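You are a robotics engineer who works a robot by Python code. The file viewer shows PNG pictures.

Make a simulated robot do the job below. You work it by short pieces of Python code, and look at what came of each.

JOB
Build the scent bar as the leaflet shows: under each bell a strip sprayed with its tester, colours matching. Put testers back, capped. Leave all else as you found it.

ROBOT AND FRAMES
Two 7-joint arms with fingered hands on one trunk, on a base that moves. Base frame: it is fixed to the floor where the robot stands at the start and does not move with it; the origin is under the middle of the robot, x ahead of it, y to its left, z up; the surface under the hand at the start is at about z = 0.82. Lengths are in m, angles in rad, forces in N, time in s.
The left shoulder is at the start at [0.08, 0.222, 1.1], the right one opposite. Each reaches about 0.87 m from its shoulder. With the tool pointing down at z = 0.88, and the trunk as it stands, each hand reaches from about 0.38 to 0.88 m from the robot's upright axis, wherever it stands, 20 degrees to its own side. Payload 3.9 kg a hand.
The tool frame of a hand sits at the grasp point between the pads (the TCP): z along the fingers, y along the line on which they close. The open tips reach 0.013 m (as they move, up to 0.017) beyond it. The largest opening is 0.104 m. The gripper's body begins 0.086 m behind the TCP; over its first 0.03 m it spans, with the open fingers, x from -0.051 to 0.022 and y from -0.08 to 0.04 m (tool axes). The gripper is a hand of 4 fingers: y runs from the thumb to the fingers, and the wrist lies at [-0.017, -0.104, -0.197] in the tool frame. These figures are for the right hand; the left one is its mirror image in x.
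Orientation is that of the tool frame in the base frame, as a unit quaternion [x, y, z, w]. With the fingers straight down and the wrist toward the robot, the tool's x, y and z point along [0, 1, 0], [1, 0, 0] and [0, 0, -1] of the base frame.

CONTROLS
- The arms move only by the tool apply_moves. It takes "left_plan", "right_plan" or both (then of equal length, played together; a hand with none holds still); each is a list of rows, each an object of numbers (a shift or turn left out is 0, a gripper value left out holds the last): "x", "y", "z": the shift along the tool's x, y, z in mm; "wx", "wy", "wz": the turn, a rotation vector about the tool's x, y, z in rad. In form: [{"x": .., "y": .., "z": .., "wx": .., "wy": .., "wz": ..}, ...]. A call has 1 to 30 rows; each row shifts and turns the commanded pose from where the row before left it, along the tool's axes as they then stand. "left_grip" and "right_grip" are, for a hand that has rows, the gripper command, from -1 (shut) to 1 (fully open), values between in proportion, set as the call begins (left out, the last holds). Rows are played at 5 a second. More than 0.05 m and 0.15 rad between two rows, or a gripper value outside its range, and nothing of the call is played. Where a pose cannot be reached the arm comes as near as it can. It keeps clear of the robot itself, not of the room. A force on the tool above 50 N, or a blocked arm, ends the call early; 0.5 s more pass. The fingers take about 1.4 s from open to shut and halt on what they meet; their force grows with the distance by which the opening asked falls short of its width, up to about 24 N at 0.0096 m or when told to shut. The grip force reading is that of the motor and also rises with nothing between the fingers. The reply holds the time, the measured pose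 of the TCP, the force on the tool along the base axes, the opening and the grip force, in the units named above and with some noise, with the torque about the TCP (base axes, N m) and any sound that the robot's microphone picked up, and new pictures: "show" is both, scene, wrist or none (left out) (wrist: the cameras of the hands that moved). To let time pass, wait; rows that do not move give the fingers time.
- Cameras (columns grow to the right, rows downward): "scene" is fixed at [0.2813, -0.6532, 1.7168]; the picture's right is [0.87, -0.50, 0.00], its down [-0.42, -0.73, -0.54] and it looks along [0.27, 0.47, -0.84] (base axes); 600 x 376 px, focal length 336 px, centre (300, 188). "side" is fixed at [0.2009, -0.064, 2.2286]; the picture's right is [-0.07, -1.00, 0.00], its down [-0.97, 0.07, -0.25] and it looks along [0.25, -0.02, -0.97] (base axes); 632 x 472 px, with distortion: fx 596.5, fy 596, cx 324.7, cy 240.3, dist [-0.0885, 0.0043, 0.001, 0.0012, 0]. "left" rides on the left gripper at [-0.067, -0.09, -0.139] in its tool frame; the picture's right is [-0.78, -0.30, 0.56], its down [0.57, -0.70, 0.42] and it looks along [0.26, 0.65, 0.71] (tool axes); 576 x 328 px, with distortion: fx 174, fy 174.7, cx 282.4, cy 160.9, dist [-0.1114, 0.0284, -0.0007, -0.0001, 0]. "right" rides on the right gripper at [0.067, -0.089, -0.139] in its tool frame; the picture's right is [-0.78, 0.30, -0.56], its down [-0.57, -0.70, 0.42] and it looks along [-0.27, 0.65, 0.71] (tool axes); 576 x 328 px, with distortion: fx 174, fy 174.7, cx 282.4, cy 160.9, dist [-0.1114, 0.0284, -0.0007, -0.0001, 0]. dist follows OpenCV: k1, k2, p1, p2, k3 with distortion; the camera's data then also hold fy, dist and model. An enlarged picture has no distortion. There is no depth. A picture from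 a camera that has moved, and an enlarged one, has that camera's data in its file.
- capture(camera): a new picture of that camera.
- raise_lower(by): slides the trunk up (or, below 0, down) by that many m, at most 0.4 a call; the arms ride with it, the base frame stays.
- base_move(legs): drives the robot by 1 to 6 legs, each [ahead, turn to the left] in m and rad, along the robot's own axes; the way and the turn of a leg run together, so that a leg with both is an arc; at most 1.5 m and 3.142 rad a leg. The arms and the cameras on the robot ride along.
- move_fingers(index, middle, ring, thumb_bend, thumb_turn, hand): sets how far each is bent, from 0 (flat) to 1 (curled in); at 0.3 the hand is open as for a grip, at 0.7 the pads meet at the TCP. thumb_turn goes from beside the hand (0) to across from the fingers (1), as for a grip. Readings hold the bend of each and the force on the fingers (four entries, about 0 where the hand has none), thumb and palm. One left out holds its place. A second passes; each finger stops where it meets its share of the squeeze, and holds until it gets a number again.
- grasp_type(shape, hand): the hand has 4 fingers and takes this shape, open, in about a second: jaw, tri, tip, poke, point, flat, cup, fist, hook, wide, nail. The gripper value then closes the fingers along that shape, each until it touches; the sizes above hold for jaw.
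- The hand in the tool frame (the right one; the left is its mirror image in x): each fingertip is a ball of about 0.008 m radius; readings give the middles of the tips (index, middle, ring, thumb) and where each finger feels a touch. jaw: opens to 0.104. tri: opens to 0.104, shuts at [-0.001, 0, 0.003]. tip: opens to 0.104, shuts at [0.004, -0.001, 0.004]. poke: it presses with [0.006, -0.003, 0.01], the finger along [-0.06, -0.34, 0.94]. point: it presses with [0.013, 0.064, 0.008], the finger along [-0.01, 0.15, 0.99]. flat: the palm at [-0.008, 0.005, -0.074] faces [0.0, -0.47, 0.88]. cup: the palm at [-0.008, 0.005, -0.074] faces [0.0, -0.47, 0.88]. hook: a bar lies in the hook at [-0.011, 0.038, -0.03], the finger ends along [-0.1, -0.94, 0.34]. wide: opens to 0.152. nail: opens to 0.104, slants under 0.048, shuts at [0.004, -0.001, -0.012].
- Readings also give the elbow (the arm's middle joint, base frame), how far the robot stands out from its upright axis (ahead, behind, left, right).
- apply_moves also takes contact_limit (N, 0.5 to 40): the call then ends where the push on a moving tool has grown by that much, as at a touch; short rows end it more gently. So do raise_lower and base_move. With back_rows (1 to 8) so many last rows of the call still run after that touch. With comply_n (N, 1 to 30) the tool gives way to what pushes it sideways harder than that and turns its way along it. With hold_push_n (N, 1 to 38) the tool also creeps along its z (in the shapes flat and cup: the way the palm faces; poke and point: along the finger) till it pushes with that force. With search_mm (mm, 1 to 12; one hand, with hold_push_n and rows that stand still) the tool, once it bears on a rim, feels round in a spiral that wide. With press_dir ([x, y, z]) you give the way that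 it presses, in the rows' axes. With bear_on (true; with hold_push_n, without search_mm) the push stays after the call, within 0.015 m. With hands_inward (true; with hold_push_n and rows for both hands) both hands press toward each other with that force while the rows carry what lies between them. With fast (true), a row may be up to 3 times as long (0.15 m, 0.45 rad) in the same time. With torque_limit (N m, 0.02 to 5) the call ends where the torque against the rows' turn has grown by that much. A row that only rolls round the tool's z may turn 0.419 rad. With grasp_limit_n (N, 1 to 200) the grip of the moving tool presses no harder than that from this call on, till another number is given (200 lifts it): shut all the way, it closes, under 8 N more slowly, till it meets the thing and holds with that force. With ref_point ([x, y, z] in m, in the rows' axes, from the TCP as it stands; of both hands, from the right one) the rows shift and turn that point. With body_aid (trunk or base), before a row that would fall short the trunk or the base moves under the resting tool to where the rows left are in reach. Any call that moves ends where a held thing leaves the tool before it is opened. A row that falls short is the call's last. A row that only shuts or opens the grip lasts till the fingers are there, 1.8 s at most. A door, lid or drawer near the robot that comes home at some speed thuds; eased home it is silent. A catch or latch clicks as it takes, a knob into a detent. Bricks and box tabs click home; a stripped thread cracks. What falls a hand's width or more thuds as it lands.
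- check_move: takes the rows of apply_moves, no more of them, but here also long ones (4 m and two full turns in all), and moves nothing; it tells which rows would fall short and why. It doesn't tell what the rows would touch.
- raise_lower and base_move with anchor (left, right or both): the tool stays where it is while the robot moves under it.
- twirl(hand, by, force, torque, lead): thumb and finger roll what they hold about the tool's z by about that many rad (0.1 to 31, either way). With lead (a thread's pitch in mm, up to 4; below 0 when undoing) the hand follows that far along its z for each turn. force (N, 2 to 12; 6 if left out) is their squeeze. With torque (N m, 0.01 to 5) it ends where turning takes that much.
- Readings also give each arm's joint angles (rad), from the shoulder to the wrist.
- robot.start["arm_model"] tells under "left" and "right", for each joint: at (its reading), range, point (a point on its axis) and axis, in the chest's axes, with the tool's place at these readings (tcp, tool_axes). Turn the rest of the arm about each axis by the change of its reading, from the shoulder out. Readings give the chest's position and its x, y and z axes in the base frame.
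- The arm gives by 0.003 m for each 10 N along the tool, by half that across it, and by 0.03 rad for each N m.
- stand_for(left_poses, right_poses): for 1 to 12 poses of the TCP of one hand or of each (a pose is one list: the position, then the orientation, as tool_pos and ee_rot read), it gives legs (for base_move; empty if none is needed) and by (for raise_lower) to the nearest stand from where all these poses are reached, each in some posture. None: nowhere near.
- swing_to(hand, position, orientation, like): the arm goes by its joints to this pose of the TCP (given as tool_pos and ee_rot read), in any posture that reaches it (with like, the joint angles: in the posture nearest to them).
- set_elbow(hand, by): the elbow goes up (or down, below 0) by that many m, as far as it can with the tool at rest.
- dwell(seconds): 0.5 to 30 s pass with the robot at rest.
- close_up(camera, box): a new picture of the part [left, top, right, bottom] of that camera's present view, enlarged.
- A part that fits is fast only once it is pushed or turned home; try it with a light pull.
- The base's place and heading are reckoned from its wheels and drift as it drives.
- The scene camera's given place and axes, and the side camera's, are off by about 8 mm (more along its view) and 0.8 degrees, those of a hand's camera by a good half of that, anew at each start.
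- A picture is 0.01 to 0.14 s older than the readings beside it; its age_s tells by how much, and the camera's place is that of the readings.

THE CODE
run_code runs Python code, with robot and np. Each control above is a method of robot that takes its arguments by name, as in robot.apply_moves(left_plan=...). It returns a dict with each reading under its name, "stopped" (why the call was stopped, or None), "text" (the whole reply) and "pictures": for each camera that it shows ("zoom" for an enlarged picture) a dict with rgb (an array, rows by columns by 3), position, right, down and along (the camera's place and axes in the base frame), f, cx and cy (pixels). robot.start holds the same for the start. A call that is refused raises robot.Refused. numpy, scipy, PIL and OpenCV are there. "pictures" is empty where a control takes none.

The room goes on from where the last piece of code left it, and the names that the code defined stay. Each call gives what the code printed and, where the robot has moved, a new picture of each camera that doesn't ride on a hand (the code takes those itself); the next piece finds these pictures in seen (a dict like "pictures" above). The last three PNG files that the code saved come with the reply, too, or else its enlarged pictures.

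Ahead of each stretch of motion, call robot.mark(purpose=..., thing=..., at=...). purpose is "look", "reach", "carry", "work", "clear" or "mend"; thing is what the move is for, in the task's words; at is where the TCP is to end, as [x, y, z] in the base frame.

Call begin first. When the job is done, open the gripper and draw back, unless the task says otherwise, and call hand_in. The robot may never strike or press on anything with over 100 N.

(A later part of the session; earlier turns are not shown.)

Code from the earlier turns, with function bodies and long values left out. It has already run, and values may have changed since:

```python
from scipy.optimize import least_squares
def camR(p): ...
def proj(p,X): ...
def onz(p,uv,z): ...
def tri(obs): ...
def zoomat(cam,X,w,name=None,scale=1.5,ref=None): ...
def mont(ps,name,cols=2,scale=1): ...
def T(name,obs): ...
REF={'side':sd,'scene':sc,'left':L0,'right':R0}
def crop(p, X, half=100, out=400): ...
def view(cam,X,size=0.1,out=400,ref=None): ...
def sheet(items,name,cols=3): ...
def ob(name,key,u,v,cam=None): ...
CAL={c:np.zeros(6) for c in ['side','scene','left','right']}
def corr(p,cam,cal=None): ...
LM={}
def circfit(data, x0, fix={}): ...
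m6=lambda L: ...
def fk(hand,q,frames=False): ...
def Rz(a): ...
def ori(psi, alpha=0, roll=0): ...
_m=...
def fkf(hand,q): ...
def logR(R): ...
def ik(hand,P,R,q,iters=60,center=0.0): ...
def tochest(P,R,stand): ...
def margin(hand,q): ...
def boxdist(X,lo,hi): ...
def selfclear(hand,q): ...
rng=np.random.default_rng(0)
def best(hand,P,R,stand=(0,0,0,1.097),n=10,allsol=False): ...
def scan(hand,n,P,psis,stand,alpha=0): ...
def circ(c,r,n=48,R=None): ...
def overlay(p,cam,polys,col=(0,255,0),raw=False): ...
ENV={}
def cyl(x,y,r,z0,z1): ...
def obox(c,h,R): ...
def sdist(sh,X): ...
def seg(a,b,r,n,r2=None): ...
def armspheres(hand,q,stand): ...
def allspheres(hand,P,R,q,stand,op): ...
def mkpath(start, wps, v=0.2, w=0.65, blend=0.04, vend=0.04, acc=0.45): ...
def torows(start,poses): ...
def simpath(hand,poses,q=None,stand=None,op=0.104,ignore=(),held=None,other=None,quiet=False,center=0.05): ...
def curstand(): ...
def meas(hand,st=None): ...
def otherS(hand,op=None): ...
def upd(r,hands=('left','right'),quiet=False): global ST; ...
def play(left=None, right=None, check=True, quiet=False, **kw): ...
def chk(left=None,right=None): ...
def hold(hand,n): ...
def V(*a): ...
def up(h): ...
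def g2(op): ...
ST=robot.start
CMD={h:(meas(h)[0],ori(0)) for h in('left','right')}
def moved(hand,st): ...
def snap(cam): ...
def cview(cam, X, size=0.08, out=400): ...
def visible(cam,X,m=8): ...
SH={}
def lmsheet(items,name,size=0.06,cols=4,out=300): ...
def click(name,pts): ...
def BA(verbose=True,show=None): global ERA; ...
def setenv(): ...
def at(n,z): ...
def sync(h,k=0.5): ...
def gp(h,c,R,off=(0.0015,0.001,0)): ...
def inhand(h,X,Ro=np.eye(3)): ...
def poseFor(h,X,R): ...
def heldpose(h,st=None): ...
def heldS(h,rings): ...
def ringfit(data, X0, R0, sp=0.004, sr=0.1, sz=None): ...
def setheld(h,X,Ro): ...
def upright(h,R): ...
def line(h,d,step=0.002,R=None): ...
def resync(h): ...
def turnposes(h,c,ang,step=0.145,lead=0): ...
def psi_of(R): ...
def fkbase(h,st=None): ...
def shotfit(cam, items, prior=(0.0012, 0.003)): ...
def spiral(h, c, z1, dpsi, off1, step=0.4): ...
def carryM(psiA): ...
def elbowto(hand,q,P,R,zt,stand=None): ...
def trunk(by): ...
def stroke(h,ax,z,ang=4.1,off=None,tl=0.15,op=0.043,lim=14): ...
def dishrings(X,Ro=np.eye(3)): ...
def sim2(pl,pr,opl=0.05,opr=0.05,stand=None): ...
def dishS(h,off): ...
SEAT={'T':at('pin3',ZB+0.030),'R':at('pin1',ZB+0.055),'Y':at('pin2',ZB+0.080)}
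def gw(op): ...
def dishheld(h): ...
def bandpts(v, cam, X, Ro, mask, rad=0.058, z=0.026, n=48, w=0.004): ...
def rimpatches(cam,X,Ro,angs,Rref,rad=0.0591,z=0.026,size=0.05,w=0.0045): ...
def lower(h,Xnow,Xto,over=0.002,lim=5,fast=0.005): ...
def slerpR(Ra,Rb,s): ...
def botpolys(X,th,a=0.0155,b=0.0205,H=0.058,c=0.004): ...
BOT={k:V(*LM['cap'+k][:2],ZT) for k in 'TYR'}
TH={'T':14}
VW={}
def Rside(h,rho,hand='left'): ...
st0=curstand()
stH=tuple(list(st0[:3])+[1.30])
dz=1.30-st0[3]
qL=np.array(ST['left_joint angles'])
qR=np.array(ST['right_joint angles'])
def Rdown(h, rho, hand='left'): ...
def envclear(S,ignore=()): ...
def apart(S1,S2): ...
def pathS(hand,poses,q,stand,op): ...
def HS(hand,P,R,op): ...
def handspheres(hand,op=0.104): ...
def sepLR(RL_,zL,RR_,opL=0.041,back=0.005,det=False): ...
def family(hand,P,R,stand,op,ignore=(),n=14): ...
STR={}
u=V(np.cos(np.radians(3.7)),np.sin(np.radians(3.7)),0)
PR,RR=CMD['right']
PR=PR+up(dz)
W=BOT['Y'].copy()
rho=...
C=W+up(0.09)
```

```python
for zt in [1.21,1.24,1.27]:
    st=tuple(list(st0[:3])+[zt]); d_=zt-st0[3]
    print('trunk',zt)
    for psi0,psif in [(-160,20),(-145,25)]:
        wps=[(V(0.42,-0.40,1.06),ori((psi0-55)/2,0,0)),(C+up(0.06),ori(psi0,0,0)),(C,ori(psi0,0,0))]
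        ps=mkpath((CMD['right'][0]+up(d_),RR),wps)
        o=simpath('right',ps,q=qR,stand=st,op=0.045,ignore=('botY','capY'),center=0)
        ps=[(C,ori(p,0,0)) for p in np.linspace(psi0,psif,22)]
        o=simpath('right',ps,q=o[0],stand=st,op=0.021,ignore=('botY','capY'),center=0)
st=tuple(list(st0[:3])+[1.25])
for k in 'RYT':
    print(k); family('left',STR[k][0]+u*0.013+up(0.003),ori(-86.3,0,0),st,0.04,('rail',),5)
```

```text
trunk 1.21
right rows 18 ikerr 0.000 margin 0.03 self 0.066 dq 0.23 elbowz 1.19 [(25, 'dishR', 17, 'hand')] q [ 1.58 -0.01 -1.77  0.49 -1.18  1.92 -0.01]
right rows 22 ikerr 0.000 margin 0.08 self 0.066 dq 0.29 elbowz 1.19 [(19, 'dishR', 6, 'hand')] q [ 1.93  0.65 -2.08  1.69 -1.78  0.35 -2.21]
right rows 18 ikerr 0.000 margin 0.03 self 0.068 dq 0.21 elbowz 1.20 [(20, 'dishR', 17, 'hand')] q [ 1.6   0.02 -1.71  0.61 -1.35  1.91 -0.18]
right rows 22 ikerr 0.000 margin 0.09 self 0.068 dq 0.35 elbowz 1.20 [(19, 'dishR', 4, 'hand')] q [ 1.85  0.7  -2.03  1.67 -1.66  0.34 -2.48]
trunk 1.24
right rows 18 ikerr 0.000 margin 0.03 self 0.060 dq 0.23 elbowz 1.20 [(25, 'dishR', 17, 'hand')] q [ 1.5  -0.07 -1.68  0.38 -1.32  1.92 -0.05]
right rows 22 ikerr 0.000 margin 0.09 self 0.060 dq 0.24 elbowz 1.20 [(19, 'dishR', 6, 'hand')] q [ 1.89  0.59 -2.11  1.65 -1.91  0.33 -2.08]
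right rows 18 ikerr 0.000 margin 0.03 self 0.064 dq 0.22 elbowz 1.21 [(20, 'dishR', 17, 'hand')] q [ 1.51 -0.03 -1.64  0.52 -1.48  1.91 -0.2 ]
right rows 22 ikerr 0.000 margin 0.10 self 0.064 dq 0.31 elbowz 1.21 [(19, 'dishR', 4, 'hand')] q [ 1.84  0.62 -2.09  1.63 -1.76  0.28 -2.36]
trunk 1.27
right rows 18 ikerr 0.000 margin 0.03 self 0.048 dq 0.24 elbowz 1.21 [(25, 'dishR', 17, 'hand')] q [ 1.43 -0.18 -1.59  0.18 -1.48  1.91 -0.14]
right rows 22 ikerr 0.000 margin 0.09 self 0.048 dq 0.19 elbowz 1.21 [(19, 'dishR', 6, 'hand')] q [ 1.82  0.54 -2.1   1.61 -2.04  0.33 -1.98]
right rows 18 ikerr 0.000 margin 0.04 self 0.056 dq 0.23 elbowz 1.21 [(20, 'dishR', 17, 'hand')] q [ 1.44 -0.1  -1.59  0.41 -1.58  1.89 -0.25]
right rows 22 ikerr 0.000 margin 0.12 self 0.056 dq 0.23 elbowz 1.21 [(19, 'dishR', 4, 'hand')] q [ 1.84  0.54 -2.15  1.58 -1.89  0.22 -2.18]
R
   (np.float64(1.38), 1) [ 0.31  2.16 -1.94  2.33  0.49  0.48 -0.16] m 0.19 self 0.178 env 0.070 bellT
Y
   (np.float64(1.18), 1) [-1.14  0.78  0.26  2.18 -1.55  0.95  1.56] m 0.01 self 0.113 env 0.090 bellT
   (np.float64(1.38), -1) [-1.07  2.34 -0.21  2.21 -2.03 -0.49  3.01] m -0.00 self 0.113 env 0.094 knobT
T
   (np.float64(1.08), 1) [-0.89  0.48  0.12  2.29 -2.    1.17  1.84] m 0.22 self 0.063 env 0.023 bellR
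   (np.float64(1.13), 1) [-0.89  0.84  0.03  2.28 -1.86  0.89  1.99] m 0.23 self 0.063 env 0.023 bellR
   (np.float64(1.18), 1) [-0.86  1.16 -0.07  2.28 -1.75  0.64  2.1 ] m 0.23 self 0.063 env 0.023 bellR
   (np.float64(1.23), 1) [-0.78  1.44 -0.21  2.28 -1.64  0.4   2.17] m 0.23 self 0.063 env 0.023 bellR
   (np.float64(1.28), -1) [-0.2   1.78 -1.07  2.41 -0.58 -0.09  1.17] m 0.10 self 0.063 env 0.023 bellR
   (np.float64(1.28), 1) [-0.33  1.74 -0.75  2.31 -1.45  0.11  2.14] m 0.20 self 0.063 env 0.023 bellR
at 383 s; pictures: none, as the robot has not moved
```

```python
SEEDS={'left':[V(1.4,0.6,-1.5,1.8,1.3,-0.7,0.3),V(0.3,2.0,-1.6,2.2,0.5,0.4,0),V(0.6,1.3,-1.5,1.9,2.3,0.7,0),V(-0.5,1.5,-0.4,2.2,-1.2,0.4,1.6),V(1.0,1.4,-1.6,2.2,1,-0.5,0)],
       'right':[V(1.5,0.1,-1.7,0.7,-1.3,1.8,-0.1),V(1.8,0.6,-2.1,1.6,-1.9,0.3,-2.1),V(1.3,0.5,-1.6,1.6,0.7,-0.6,1.2)]}
def bm(hand,P,R,st):
    Pc,Rc=tochest(P,R,st); b=None
    for q0 in SEEDS[hand]:
        q,e=ik(hand,Pc,Rc,q0,50,0.3)
        if e<1e-3 and selfclear(hand,q)>0.005:
            m=margin(hand,q)
            if b is None or m>b[0]: b=(m,q)
    return b
def f2(b): return '%.2f'%b[0] if b else ' -- '
def bmany(hand,P,Rs,st):
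    bs=[bm(hand,P,R,st) for R in Rs]; bs=[b for b in bs if b]; return max(bs,key=lambda b:b[0]) if bs else None
for hd in [-23,-15,-8,0]:
  for zt in [1.21,1.26,1.31]:
    st=(0,0,np.radians(hd),zt); s='hd %3d z %.2f strips'%(hd,zt)
    for k in 'RYT': s+=' '+f2(bm('left',STR[k][0]+u*0.013+up(0.04),ori(-86.3,0,0),st))
    s+=' | lay'
    for k in 'RYT': s+=' '+f2(bmany('left',SEAT[k]+V(-0.025,0.005,0.028),[ori(-90,0,0),ori(-70,0,0)],st))
    s+=' | side'
    for k,h in (('Y',-100),('R',-110),('T',-76)): s+=' '+f2(bm('left',BOT[k]+up(0.028),Rside(h,48),st))
    s+=' | right Y-160 '+f2(bm('right',C,ori(-160,0,0),st))+' Y-180 '+f2(bm('right',C,ori(-180,0,0),st))+' W '+f2(bm('right',V(0.58,0.05,0.91),ori(20,0,0),st))
    print(s)
```

```text
hd -23 z 1.21 strips 0.15 0.13 0.04 | lay 0.23 0.63 0.35 | side 0.50 0.64 0.89 | right Y-160 0.11 Y-180 0.14 W 0.50
hd -23 z 1.26 strips 0.17 0.14 0.10 | lay 0.32 0.69 0.26 | side 0.66 0.56 1.05 | right Y-160 0.12 Y-180 0.12 W 0.43
hd -23 z 1.31 strips 0.21 0.11 0.26 | lay 0.38 0.78 0.14 | side 0.83 0.47 1.20 | right Y-160  --  Y-180  --  W 0.36
hd -15 z 1.21 strips 0.22 0.17 0.06 | lay 0.27 0.73 0.09 | side 0.59 0.51 0.96 | right Y-160 0.23 Y-180 0.25 W 0.69
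hd -15 z 1.26 strips 0.23 0.20 0.18 | lay 0.34 0.70  --  | side 0.74 0.43 1.12 | right Y-160 0.25 Y-180 0.28 W 0.63
hd -15 z 1.31 strips 0.27 0.33 0.31 | lay 0.44 0.63  --  | side 0.92 0.30 1.23 | right Y-160 0.26 Y-180 0.28 W 0.56
hd  -8 z 1.21 strips 0.30 0.21 0.12 | lay 0.38 0.58  --  | side 0.65 0.38 1.05 | right Y-160 0.28 Y-180 0.32 W 0.85
hd  -8 z 1.26 strips 0.29 0.23 0.23 | lay 0.43 0.55  --  | side 0.80 0.27 1.14 | right Y-160 0.31 Y-180 0.35 W 0.80
hd  -8 z 1.31 strips 0.36 0.38 0.36 | lay 0.53 0.48  --  | side 0.77 0.06 1.18 | right Y-160 0.34 Y-180 0.37 W 0.74
hd   0 z 1.21 strips 0.41 0.22 0.20 | lay 0.49 0.42  --  | side 0.76 0.21 1.12 | right Y-160 0.32 Y-180 0.37 W 0.81
hd   0 z 1.26 strips 0.41 0.32 0.30 | lay 0.54 0.36  --  | side 0.75  --  1.21 | right Y-160 0.36 Y-180 0.41 W 0.80
hd   0 z 1.31 strips 0.55 0.45 0.43 | lay 0.64 0.30  --  | side 0.68  --  1.03 | right Y-160 0.40 Y-180 0.44 W 0.91
at 383 s; pictures: none, as the robot has not moved
```

```python
def chkat(zt,**plans):
    d=up(zt-curstand()[3]); chk(**{h:[(P-d,R) for P,R in ps] for h,ps in plans.items()})
for zt in [1.26]:
    d_=up(zt-st0[3])
    for k in 'YRT':
        Ps=STR[k][0]+u*0.013+up(0.003); Rs=ori(-86.3,0,0)
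        wps=[(V(0.48,-0.02,1.0),Rside(-100,45)),(V(0.48,-0.1,0.87),Rside(-100,45)),(V(0.48,-0.02,1.0),Rside(-100,40)),(Ps+V(0.03,0,0.14),Rs),(Ps+up(0.05),Rs),(Ps,Rs)]
        ps=mkpath((CMD['left'][0]+d_,CMD['left'][1]),wps)
        print(k,len(ps)); chkat(zt,left=ps)
    wps=[(V(0.42,-0.40,1.06),ori(-107,0,0)),(C+up(0.06),ori(-160,0,0)),(C,ori(-160,0,0))]
    ps=mkpath((CMD['right'][0]+d_,RR),wps)+[(C,ori(p,0,0)) for p in np.linspace(-160,20,12)]
    ps=[(P+V(0,0,0),R) for P,R in ps]
    chkat(zt,right=ps,left=mkpath((CMD['left'][0]+d_,CMD['left'][1]),[(V(0.52,0.15,1.05),Rside(-100,45))]))
```

```text
Y 36
check: left hand would fall short: row 20, 21, 22, 23, 24, 25, 26, 27, 28, 29, 30 (row 20: joint 1, 4 at its end (1 is at the shoulder); short by 0.02 m and 0.105 rad; another posture of the arm reaches the last pose; with body_aid the robot looks for a place from which the rows are in reach)
R 36
check: left hand would fall short: row 19, 20, 21, 22, 23, 24, 25, 26, 27, 28, 29, 30 (row 19: joint 1, 4 at its end (1 is at the shoulder); short by 0.015 m and 0.052 rad; another posture of the arm reaches the last pose; with body_aid the robot looks for a place from which the rows are in reach)
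T 36
check: left hand would fall short: row 21, 22, 23, 24, 25, 26, 27, 28 (row 21: joint 1, 4 at its end (1 is at the shoulder); short by 0.009 m and 0.07 rad; another posture of the arm reaches the last pose; with body_aid the robot looks for a place from which the rows are in reach)
check: every row is in reach
at 383 s; pictures: scene, side
```

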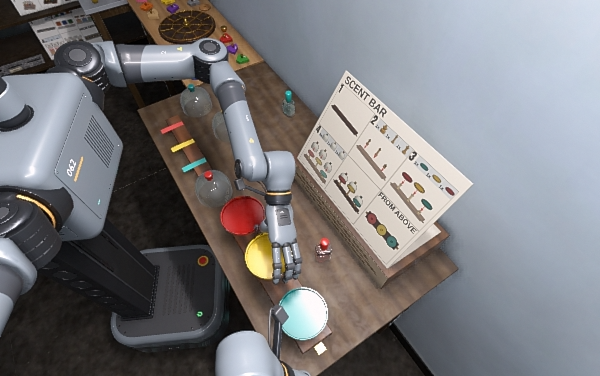

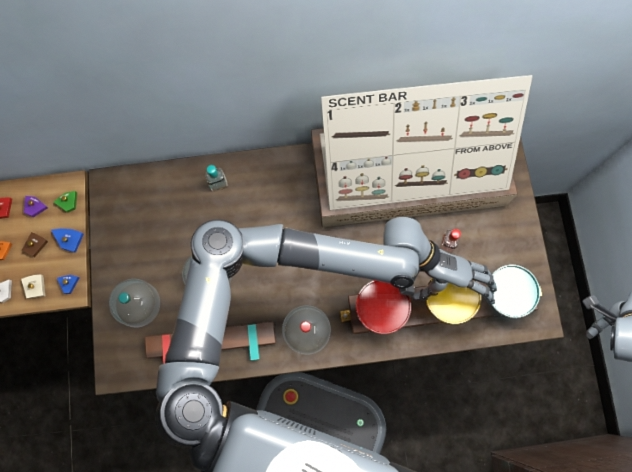

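```python
def ride(h,hd,zt):
    s=curstand(); A=Rz(np.radians(hd)-s[2]); return A@CMD[h][0]+up(zt-s[3]),A@CMD[h][1]
def chkst(hd,zt,**plans):
    s=curstand(); A=Rz(s[2]-np.radians(hd)); chk(**{h:[(A@P-up(zt-s[3]),A@R) for P,R in ps] for h,ps in plans.items()})
Rs=ori(-86.3,0,0)
for hd,zt in [(-10,1.31),(-5,1.30),(-5,1.33)]:
    print('==',hd,zt); st=(0,0,np.radians(hd),zt)
    for k in 'YRT':
        Ps=STR[k][0]+u*0.013+up(0.003)
        wps=[(V(0.50,-0.06,0.98),Rside(-100,48)),(BOT['Y']+up(0.028),Rside(-100,48)),(V(0.49,-0.06,0.98),Rside(-105,40)),(Ps+V(0.05,0,0.14),Rs),(Ps+up(0.05),Rs),(Ps,Rs)]
        ps=mkpath(ride('left',hd,zt),wps)
        print(k,len(ps)); chkst(hd,zt,left=ps)
        o=simpath('left',ps,q=qL,stand=st,op=0.045,ignore=('botY','capY','table'),center=0)
```

```text
== -10 1.31
Y 35
check: left hand would fall short: row 25, 26, 27 (row 25: joint 4, 6 at its end (1 is at the shoulder); short by 0.013 m and 0.052 rad; another posture of the arm reaches the last pose; with body_aid the robot looks for a place from which the rows are in reach)
left rows 35 ikerr 0.017 margin 0.03 self 0.096 dq 1.27 elbowz 1.06 [(4, 'rail', 34, 'hand'), (13, 'knobR', 14, 'arm'), (24, 'bellR', 14, 'arm'), (34, 'lbox', 12, 'hand')] q [ 0.51  1.68 -1.8   2.28  0.25  0.03  0.2 ]
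R 35
check: every row is in reach
left rows 35 ikerr 0.000 margin 0.03 self 0.096 dq 0.91 elbowz 1.06 [(4, 'rail', 34, 'hand'), (13, 'knobR', 14, 'arm'), (24, 'bellR', 14, 'arm'), (34, 'lbox', 12, 'hand')] q [ 1.17  1.78 -2.26  2.12  2.83 -0.33 -2.24]
T 35
check: left hand would fall short: row 25, 26 (row 25: joint 3, 4 at its end (1 is at the shoulder); short by 0.007 m and 0.035 rad; another posture of the arm reaches the last pose; with body_aid the robot looks for a place from which the rows are in reach)
left rows 35 ikerr 0.015 margin 0.03 self 0.064 dq 0.56 elbowz 1.06 [(4, 'rail', 34, 'hand'), (13, 'knobR', 14, 'arm'), (21, 'bellR', 33, 'hand'), (34, 'lbox', 12, 'hand')] q [ 0.76  1.41 -1.97  2.22 -0.26 -0.16  0.87]
== -5 1.3
Y 34
check: left hand would fall short: row 26 (row 26: joint 4, 6 at its end (1 is at the shoulder); short by 0.007 m and 0.035 rad; another posture of the arm reaches the last pose; with body_aid the robot looks for a place from which the rows are in reach)
left rows 34 ikerr 0.016 margin 0.03 self 0.089 dq 0.82 elbowz 1.05 [(4, 'rail', 33, 'hand'), (11, 'knobR', 13, 'arm'), (23, 'bellR', 13, 'arm')] q [ 0.89  1.62 -2.07  2.36  0.77 -0.07 -0.25]
R 34
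check: every row is in reach
left rows 34 ikerr 0.000 margin 0.08 self 0.089 dq 0.64 elbowz 1.05 [(4, 'rail', 33, 'hand'), (11, 'knobR', 13, 'arm'), (23, 'bellR', 13, 'arm')] q [ 0.98  1.78 -1.97  2.21  2.43 -0.34 -1.84]
T 34
check: every row is in reach
left rows 34 ikerr 0.013 margin 0.03 self 0.063 dq 0.54 elbowz 1.05 [(4, 'rail', 33, 'hand'), (11, 'knobR', 13, 'arm'), (21, 'bellR', 32, 'hand')] q [ 0.94  1.33 -2.08  2.25 -0.07 -0.18  0.73]
== -5 1.33
Y 34
check: every row is in reach
left rows 34 ikerr 0.005 margin 0.03 self 0.078 dq 0.63 elbowz 1.07 [(4, 'rail', 33, 'hand'), (12, 'knobR', 13, 'arm'), (27, 'bellR', 13, 'arm')] q [ 0.72  1.54 -1.93  2.26  0.71 -0.06 -0.21]
R 34
check: every row is in reach
left rows 34 ikerr 0.000 margin 0.03 self 0.078 dq 0.99 elbowz 1.07 [(4, 'rail', 33, 'hand'), (12, 'knobR', 13, 'arm'), (27, 'bellR', 13, 'arm')] q [ 1.01  1.65 -2.37  2.05  0.28  0.31  0.13]
T 34
check: every row is in reach
left rows 34 ikerr 0.000 margin 0.03 self 0.063 dq 0.43 elbowz 1.07 [(4, 'rail', 33, 'hand'), (12, 'knobR', 13, 'arm'), (21, 'bellR', 32, 'hand')] q [ 0.76  1.28 -1.93  2.18  0.07 -0.2   0.53]
at 383 s; pictures: scene, side
```

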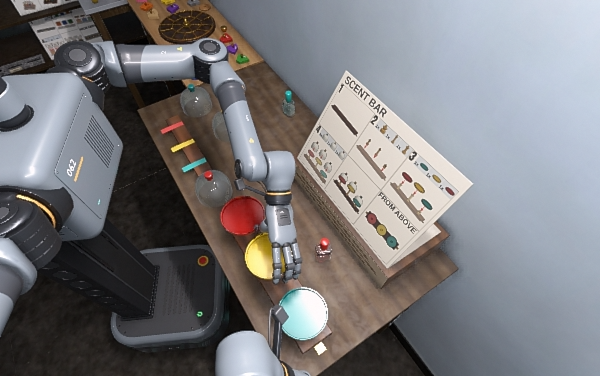

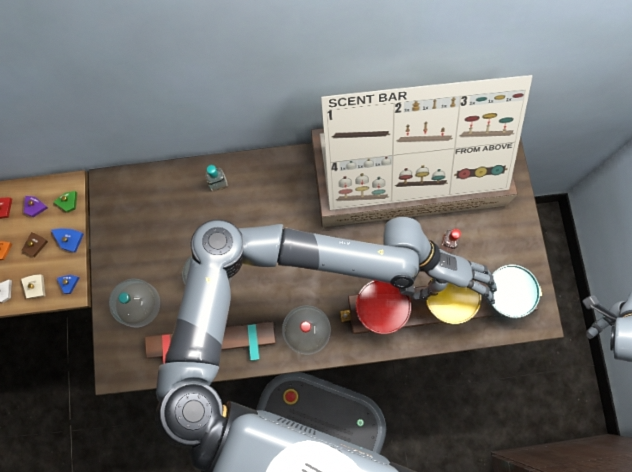

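```python
robot.mark(purpose='clear',thing='yellow dish',at=[float(v) for v in CMD['left'][0]+up(0.11)])
trunk(1.315-curstand()[3])
s_=curstand()
turn=np.radians(-6)-s_[2]
robot.mark(purpose='reach',thing='yellow tester',at=[float(v) for v in BOT['Y']+up(0.09)])
r=robot.base_move(legs=[[0,float(turn)]])
ST=r if 0 else ST
s1=(s_,{h:CMD[h] for h in CMD})
upd(r,quiet=True)
s2=curstand(); print(s_,s2,r['robot x, y, heading'])
A=Rz(s2[2]-s_[2])
for h in CMD:
    CMD[h]=(A@(CMD[h][0]-V(s_[0],s_[1],0))+V(s2[0],s2[1],0),A@CMD[h][1]); print(h,CMD[h][0],meas(h)[0],np.degrees(logR(meas(h)[1]@CMD[h][1].T)))
```

```text
t 385.4 stopped: None 
  left [ 0.3731 -0.3469  1.0523] dcmd [-1.3 -0.3 -1.6] [-0.  -0.2 -0.1] F [0.4, 0.0, -0.3] T [-0.01, 0.01, 0.03] op 0.1438 gf 0.0 ff [0.0, 0.0, 0.0, 0.1, 0.1, 0.0] 
     q [1.318, 0.588, -1.356, 1.693, 1.772, -0.632, 0.047] elbow [0.4527, 0.1219, 1.2838] chestz 1.3146
  right [ 0.3205 -0.661   1.1372] dcmd [ 0.5 -1.  -2.5] [ 0.2  0.1 -0.1] F [0.1, 0.5, 0.1] T [0.0, 0.02, -0.03] op 0.1439 gf 0.0 ff [0.0, 0.1, 0.1, 0.0, 0.0, 0.0] 
     q [1.613, 1.841, -1.761, 1.672, -1.752, 0.904, -2.3] elbow [-0.0771, -0.5033, 1.4141] chestz 1.3146
(0.0005, -0.0017, np.float64(-0.4069137892540681), 1.3146) (0.0011, 0.0008, np.float64(-0.11022652468696004), 1.3132) [0.0018, 0.002, -0.108]
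left [ 0.4595 -0.2197  1.0539] [ 0.4589 -0.2213  1.052 ] [-0.0929  0.0366  0.0309]
right [ 0.4991 -0.5353  1.1397] [ 0.4989 -0.5367  1.1383] [ 0.206   0.1005 -0.3037]
at 387 s; pictures: scene, side
```

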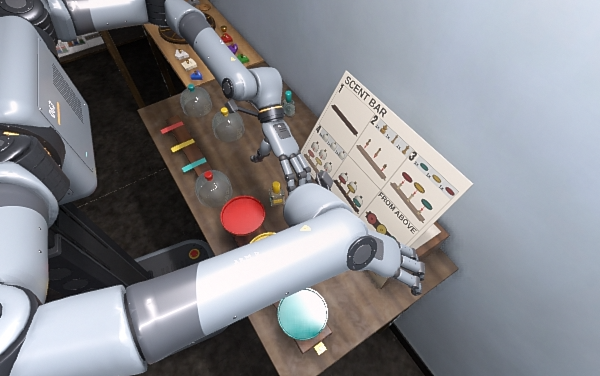

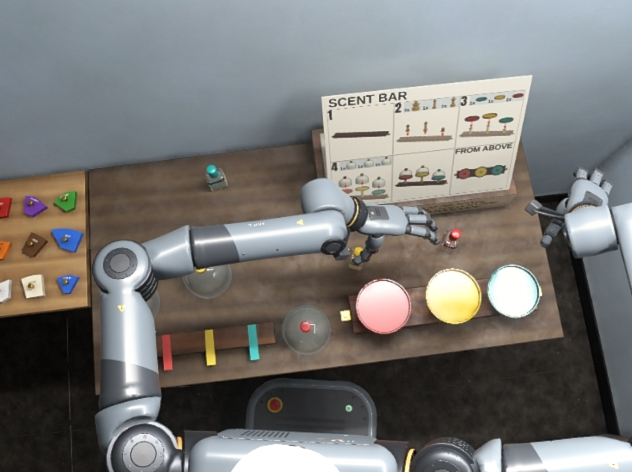

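```python
for c in ('scene','side','left','right'): snap(c)
for k in 'RYT':
    d2,i2=rimpatches('side',SEAT[k],np.eye(3),[0,60,120,180,240,300],np.eye(3))
    print(k,len(d2),end=' '); Xf,Rf=ringfit(d2,SEAT[k],np.eye(3),sp=0.003,sr=0.02)
mont([REF['left']['rgb'],REF['right']['rgb']],'a.png',2,1.6)
lmsheet([(n,c) for c in ('left','right') for n in ['screwL','screwR','capR','capY','knobR','knobY','sTa','sTb','bLa','bRa','bRb']],'b.png',size=0.06,cols=5)
for n,c,v in SH['b.png']['items']: print(n,c)
```

```text
R 6 shift mm [-0.2  0.2 -3.2] +- [0.4 0.4 1.6] axis lean deg [ 0.3 -0.5] +- [0.7 0.7] rms mm 0.07
Y 6 shift mm [-0.3 -0.5 -1.6] +- [0.4 0.5 1.6] axis lean deg [ 0.2 -0.2] +- [0.5 0.5] rms mm 0.07
T 6 shift mm [ 0.3 -1.  -2.1] +- [0.3 0.7 1.7] axis lean deg [-0.2 -0.3] +- [0.4 0.4] rms mm 0.06
screwR left
capR left
capY left
bLa left
bRa left
bRb left
screwR right
capR right
bRa right
bRb right
at 387 s; pictures: a.png, b.png
```

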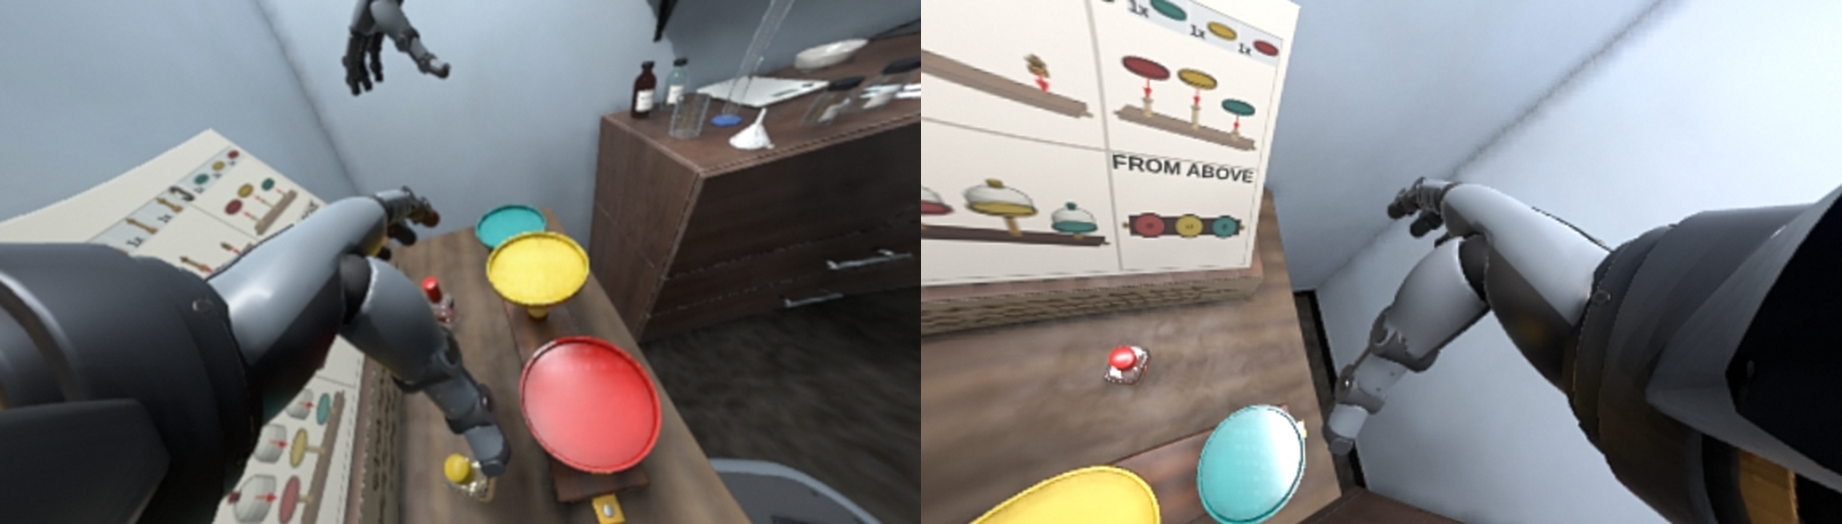

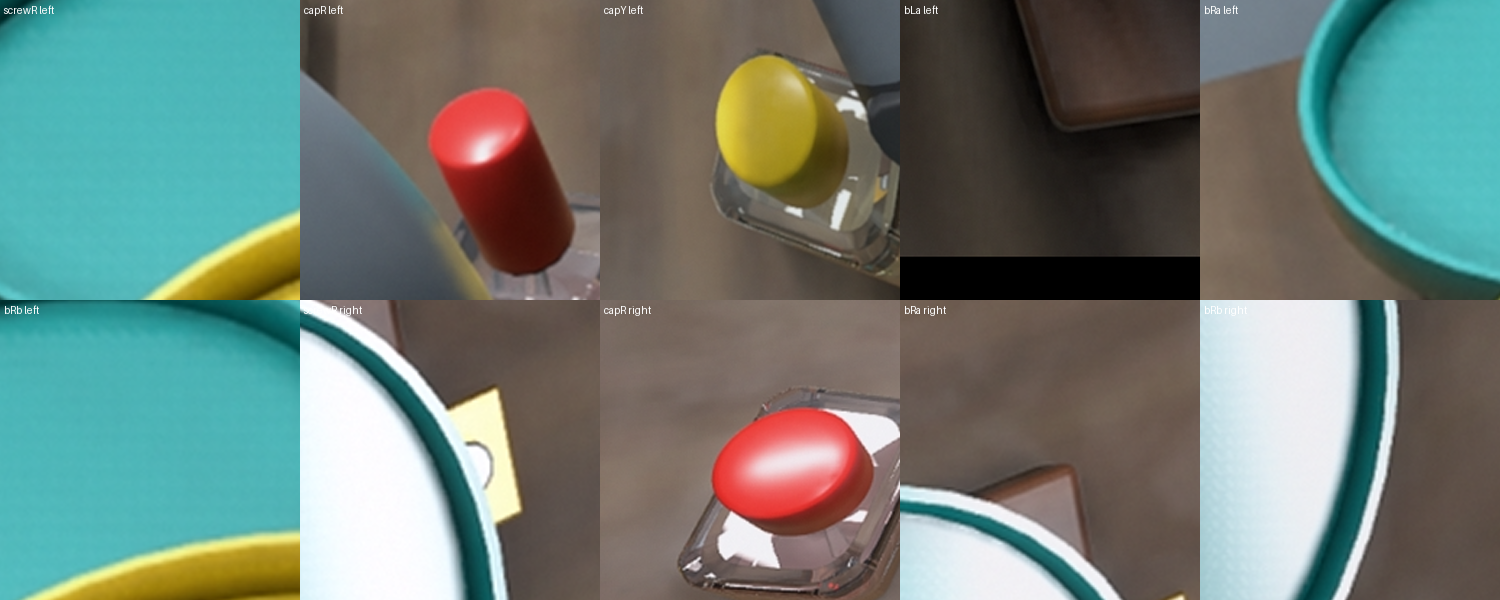

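```python
def getclicks(name,pts):
    s=SH[name]; out=s['out']; L=[]
    for u_,v_ in pts:
        n,cam,pic=s['items'][int(v_//out)*s['cols']+int(u_//out)]; L.append((n,cam,pic,(u_%out,v_%out)))
    return L
L=getclicks('b.png',[(479,127),(767,122),(785,463),(470,465),(1072,467)])
pairs=[]
for n,cam,pic,uv in L:
    X=onz(corr(pic,cam),uv,LM[n][2]); print(n,cam,np.round((X-LM[n])*1000,1)); pairs.append((LM[n][:2],X[:2]))
for cam,k in (('left','R'),('left','Y'),('left','T'),('right','T')):
    X0=SEAT[k]+V(0.003,-0.003,0)
    for it in range(2):
        d,i=rimpatches(cam,X0,np.eye(3),list(range(0,360,45)),np.eye(3))
        X0,Ro=ringfit(d,V(X0[0],X0[1],SEAT[k][2]),np.eye(3),sp=0.006,sr=0.001,sz=0.0002)
    print(cam,k,np.round((X0-SEAT[k])*1000,1))
```

```text
capR left [-6.  -4.7  0. ]
capY left [-3.7 -4.2  0. ]
capR right [-3.7 -5.3  0. ]
screwR right [-3.9 -3.6  0. ]
bRa right [-4.3 -3.9  0. ]
shift mm [-0.5 -0.5 -0.5] +- [0.1 0.1 0.2] axis lean deg [-0.1 -0.1] +- [0.1 0.1] rms mm 1.22
shift mm [-0.1 -0.  -0.2] +- [0.1 0.1 0.2] axis lean deg [-0.  -0.1] +- [0.1 0.1] rms mm 1.01
left R [ 2.3 -3.6 -0.2]
shift mm [ 2.  -0.8 -0.1] +- [0.4 0.2 0.2] axis lean deg [ 0. -0.] +- [0.1 0.1] rms mm 0.63
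shift mm [-1.1 -0.7 -0.3] +- [0.4 0.2 0.2] axis lean deg [ 0.  -0.1] +- [0.1 0.1] rms mm 0.95
left Y [ 3.8 -4.5 -0.3]
shift mm [-1.7 -1.5 -0.1] +- [0.2 0.3 0.2] axis lean deg [ 0. -0.] +- [0.1 0.1] rms mm 0.43
shift mm [-0.8  1.   0.1] +- [0.2 0.3 0.2] axis lean deg [-0.   0.1] +- [0.1 0.1] rms mm 0.54
left T [ 0.5 -3.5  0.1]
shift mm [ 1.8 -0.7 -1.1] +- [0.1 0.1 0.2] axis lean deg [-0.  -0.1] +- [0.1 0.1] rms mm 1.40
shift mm [-1.2 -0.1 -1.4] +- [0.1 0.1 0.2] axis lean deg [-0.1 -0.2] +- [0.1 0.1] rms mm 1.64
right T [ 3.6 -3.8 -1.4]
at 387 s; pictures: 1017_zoom.png, 1018_zoom.png, 1019_zoom.png
```

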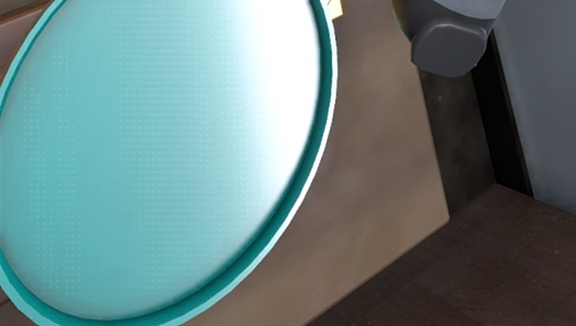

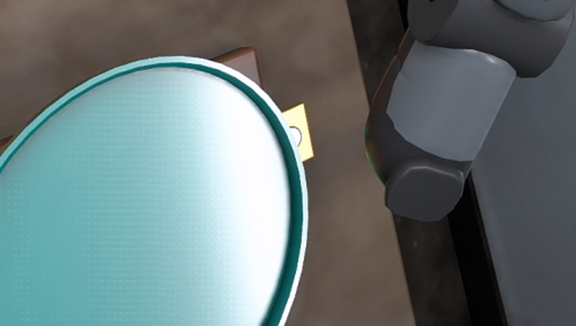

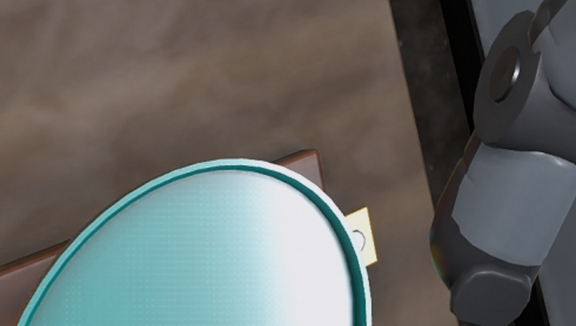

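```python
ims=[]
for cam,k in (('left','R'),('left','Y'),('left','T'),('right','T')):
    X0=SEAT[k]+V(-0.004,-0.004,0)
    d,i=rimpatches(cam,X0,np.eye(3),list(range(0,360,60)),np.eye(3),w=0.003); ims+=i
    X0,Ro=ringfit(d,X0,np.eye(3),sp=0.006,sr=0.001,sz=0.0002)
    print(cam,k,np.round((X0-SEAT[k])*1000,1))
    if k!='T' or cam=='right': pairs.append((SEAT[k][:2],X0[:2]))
mont(ims,'a.png',8,0.7)
def fitdrift(pairs):
    def res(x): return np.concatenate([((Rz(x[2])[:2,:2]@a+x[:2]-b)/0.0008) for a,b in pairs]+[x[:2]/0.002,[x[2]/0.012]])
    s=least_squares(res,np.zeros(3),x_scale=0.001); print('drift mm',np.round(s.x[:2]*1000,1),'deg %.2f'%np.degrees(s.x[2]),'res mm',np.round(s.fun[:-3]*0.8,1)); return s.x
dr=fitdrift(pairs)
```

```text
shift mm [-0.6  0.9 -0.2] +- [0.1 0.1 0.2] axis lean deg [-0.  0.] +- [0.1 0.1] rms mm 0.37
left R [-4.6 -3.1 -0.2]
shift mm [-1.7  0.3  0.2] +- [0.1 0.2 0.2] axis lean deg [0. 0.] +- [0. 0.] rms mm 0.13
left Y [-5.7 -3.7  0.2]
shift mm [-3.  -0.4  0. ] +- [0.5 0.4 0.2] axis lean deg [0. 0.] +- [0.1 0.1] rms mm 0.02
left T [-7.  -4.4  0. ]
shift mm [-0.4 -0.2 -0.1] +- [0.1 0.1 0.2] axis lean deg [-0. -0.] +- [0.1 0.1] rms mm 0.39
right T [-4.4 -4.2 -0.1]
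drift mm [-3.3 -2.8] deg -0.17 res mm [ 1.5  0.4 -0.1 -0.  -0.8  1.  -1.1 -0.3 -0.7 -0.1  0.7 -0.7  1.4 -0.2 -0.4  0.3]
at 387 s; pictures: a.png
```

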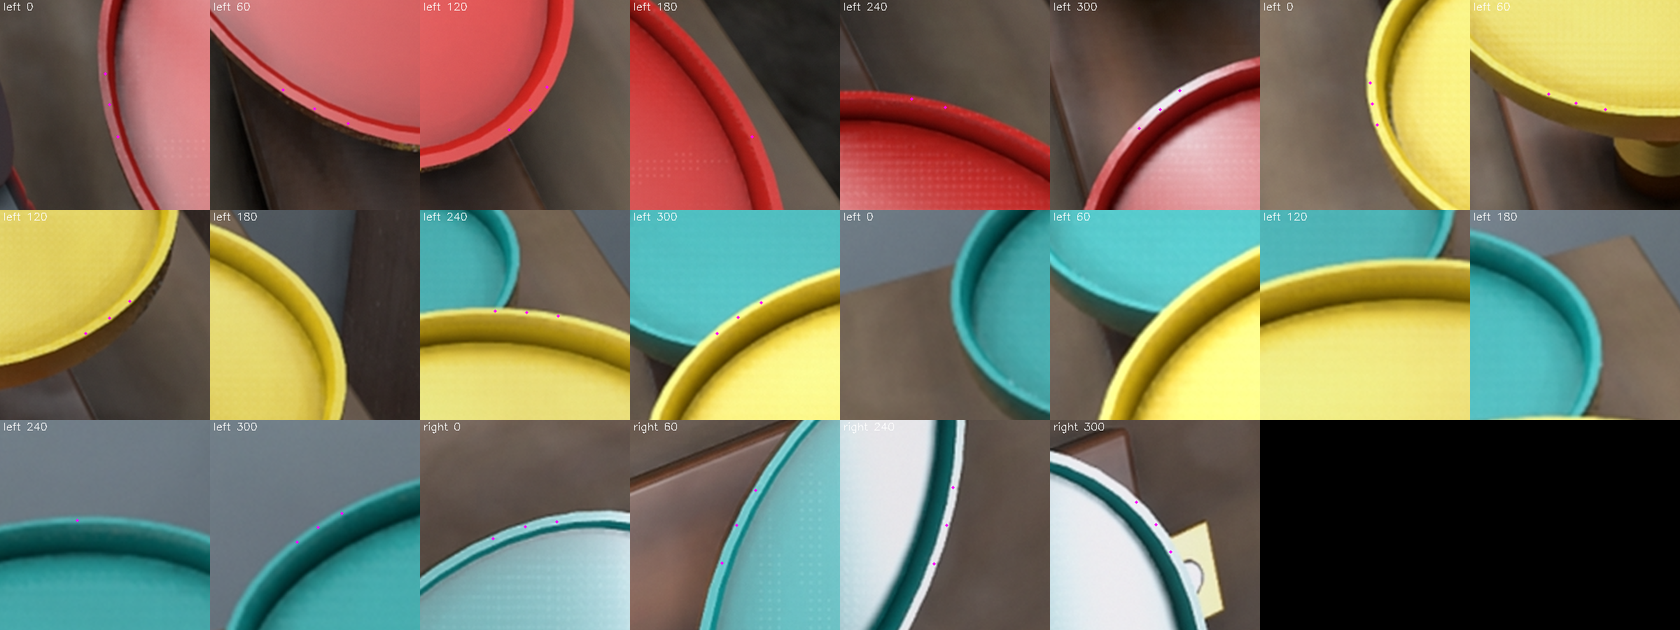

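```python
def applydrift(x):
    A=Rz(x[2]); t=V(x[0],x[1],0); T_=lambda X:A@X+t
    for D in (LM,BOT,SEAT):
        for k in D: D[k]=T_(np.array(D[k],float))
    for k in STR: STR[k]=tuple(T_(p) for p in STR[k])
    for k,sh in list(ENV.items()):
        if sh[0]=='cyl': ENV[k]=('cyl',T_(V(*sh[1],0))[:2])+tuple(sh[2:])
        else: ENV[k]=('box',T_(sh[1]),sh[2],A@sh[3])
    for k in TH: TH[k]+=np.degrees(x[2])
    for cam in ('side','scene'):
        p=REF[cam]; q=corr(p,cam); R=camR(p)
        CAL[cam]=np.concatenate([R.T@(T_(q['position'])-np.array(p['position'])),logR(R.T@A@camR(q))])
applydrift(dr)
print(BOT,SEAT)
TH['Y']=-100;TH['R']=72
ims=[]
for k,cams in (('Y',('scene','side','left')),('R',('side','right','left'))):
    for cam in cams:
        VW[k,cam]=cview(cam,BOT[k]+up(0.05),0.13,500); ims.append(overlay(VW[k,cam],cam,botpolys(BOT[k],TH[k])))
mont(ims,'b.png',3,1)
```

```text
{'T': array([0.7062, 0.1729, 0.8187]), 'Y': array([ 0.4894, -0.1562,  0.8187]), 'R': array([ 0.5191, -0.3795,  0.8187])} {'T': array([ 0.3841, -0.5013,  0.868 ]), 'R': array([ 0.3654, -0.2019,  0.893 ]), 'Y': array([ 0.3747, -0.3518,  0.918 ])}
at 387 s; pictures: b.png
```

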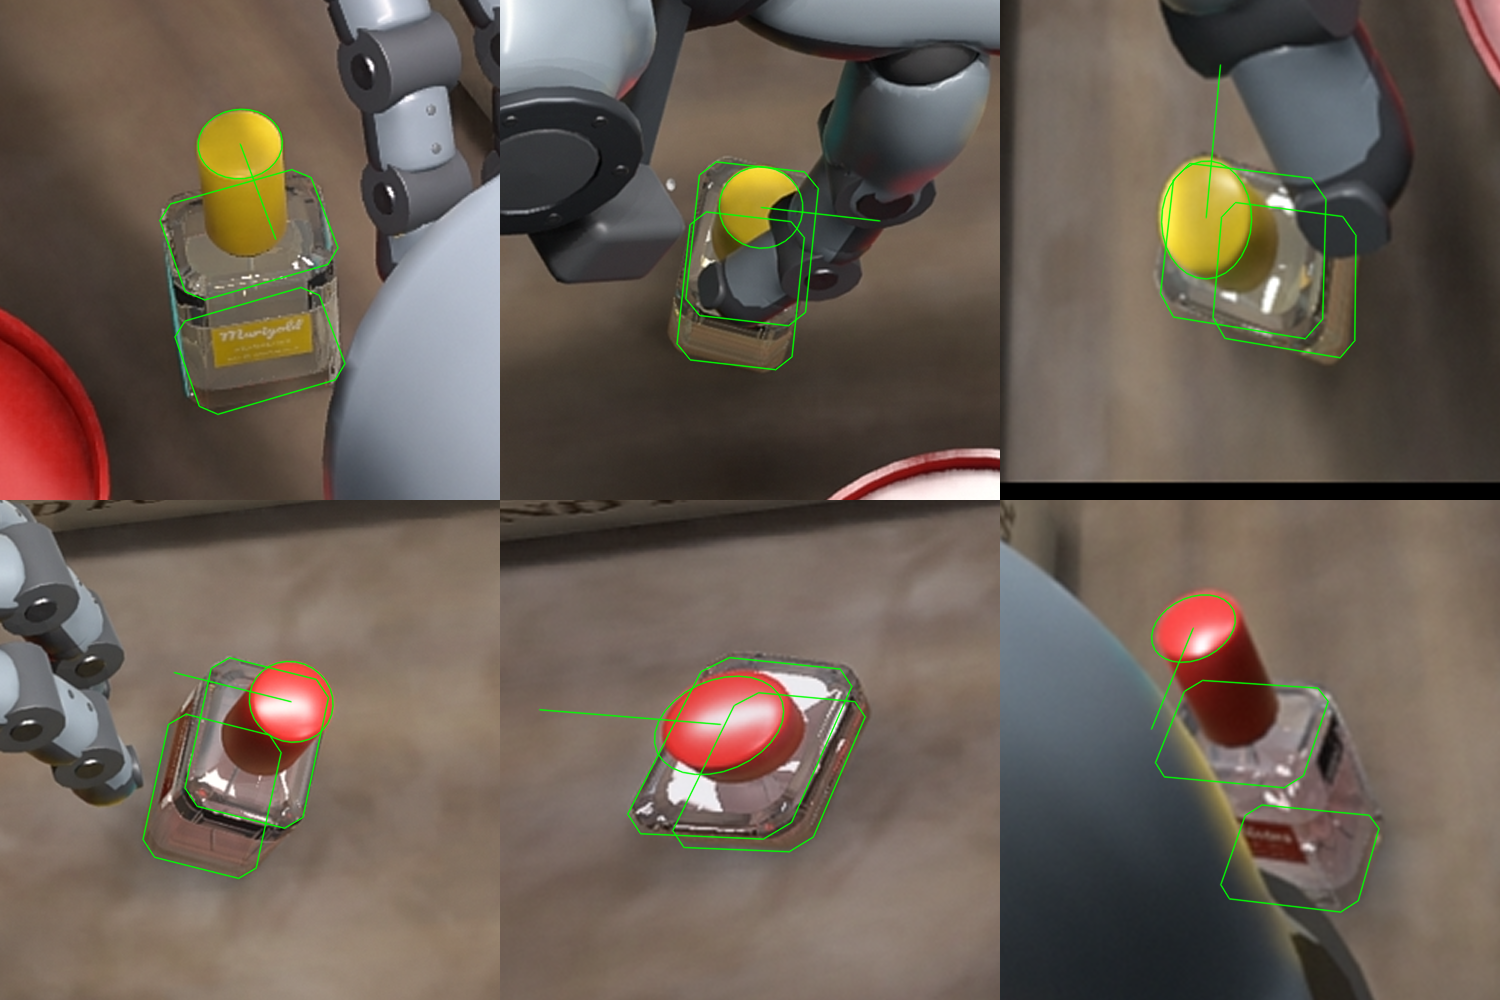

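```python
TH['Y']=-106;TH['R']=70
HOME={k:(BOT[k].copy(),TH[k]) for k in BOT}
for h in CMD: sync(h,0.7)
qL=np.array(ST['left_joint angles']); qR=np.array(ST['right_joint angles'])
rho=50; Rg=Rside(-106,rho); Pg=BOT['Y']+up(0.028)
Pw=V(0.535,0.02,0.985)
psL=mkpath(CMD['left'],[(V(0.51,-0.05,1.02),Rside(-125,38)),(Pw,Rside(-106,45))])
o=simpath('left',psL,op=0.065,center=0)
psL2=mkpath(psL[-1],[(Pg-Rg[:,2]*0.06,Rg),(Pg,Rg)])
o2=simpath('left',psL2,q=o[0],op=0.065,center=0,ignore=('botY','table'))
for zt in [1.15,1.2,1.25]:
    q=elbowto('left',o[0],*psL[-1],zt); print(zt,np.round(q,2))
    o3=simpath('left',psL2,q=q,op=0.065,center=0,ignore=('botY','table'))
C=BOT['Y']+up(0.09)
psR=mkpath(CMD['right'],[(V(0.485,-0.33,1.06),ori(-110,0,0)),(C+up(0.06),ori(-165,0,0)),(C,ori(-165,0,0))])
oR=simpath('right',psR,op=0.045,ignore=('botY','capY'),center=0)
psR2=[(C,ori(p,0,0)) for p in np.linspace(-165,15,22)]
oR2=simpath('right',psR2,q=oR[0],op=0.021,ignore=('botY','capY'),center=0)
sim2(psL,psR+psR2,0.065,0.045)
chk(left=psL,right=psR+psR2[::2])
```

```text
left rows 11 ikerr 0.000 margin 0.46 self 0.127 dq 0.19 elbowz 1.23 [] q [ 0.64  1.21 -1.2   2.03  0.76 -0.23  1.39]
left rows 8 ikerr 0.000 margin 0.51 self 0.084 dq 0.13 elbowz 1.07 [(11, 'bellR', 7, 'arm'), (11, 'knobR', 7, 'arm'), (14, 'lbox', 4, 'hand'), (19, 'leaflet', 4, 'hand'), (22, 'capY', 6, 'hand')] q [ 0.38  0.44 -1.11  1.49  0.31 -0.26  1.37]
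1.15 [ 0.29  0.97 -0.71  2.04  1.   -0.56  0.91]
left rows 8 ikerr 0.000 margin 0.49 self 0.066 dq 0.11 elbowz 1.05 [(14, 'lbox', 4, 'hand'), (19, 'leaflet', 4, 'hand'), (22, 'capY', 6, 'hand'), (23, 'knobR', 7, 'arm'), (33, 'bellR', 7, 'arm')] q [ 0.25  0.33 -0.91  1.53  0.53 -0.4   0.95]
1.2 [ 0.47  1.13 -0.97  2.04  0.93 -0.37  1.13]
left rows 8 ikerr 0.000 margin 0.49 self 0.077 dq 0.13 elbowz 1.06 [(14, 'lbox', 4, 'hand'), (15, 'knobR', 7, 'arm'), (19, 'leaflet', 4, 'hand'), (21, 'bellR', 7, 'arm'), (22, 'capY', 6, 'hand')] q [ 0.32  0.4  -1.02  1.51  0.43 -0.32  1.17]
1.25 [ 0.73  1.23 -1.32  2.01  0.6  -0.17  1.58]
left rows 8 ikerr 0.000 margin 0.53 self 0.088 dq 0.13 elbowz 1.07 [(4, 'bellR', 7, 'arm'), (12, 'knobR', 7, 'arm'), (14, 'lbox', 4, 'hand'), (19, 'leaflet', 4, 'hand'), (22, 'capY', 6, 'hand')] q [ 0.41  0.46 -1.16  1.48  0.21 -0.23  1.52]
right rows 21 ikerr 0.000 margin 0.16 self 0.111 dq 0.21 elbowz 1.25 [(24, 'dishR', 20, 'hand')] q [ 1.26  0.46 -1.62  0.87 -1.33  1.73  0.25]
right rows 22 ikerr 0.000 margin 0.26 self 0.110 dq 0.12 elbowz 1.25 [(19, 'dishR', 6, 'hand')] q [ 1.74  0.83 -2.21  1.89 -2.6   0.54 -1.33]
arms apart 0.058 at row 30
check: every row is in reach
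at 387 s; pictures: scene, side
```

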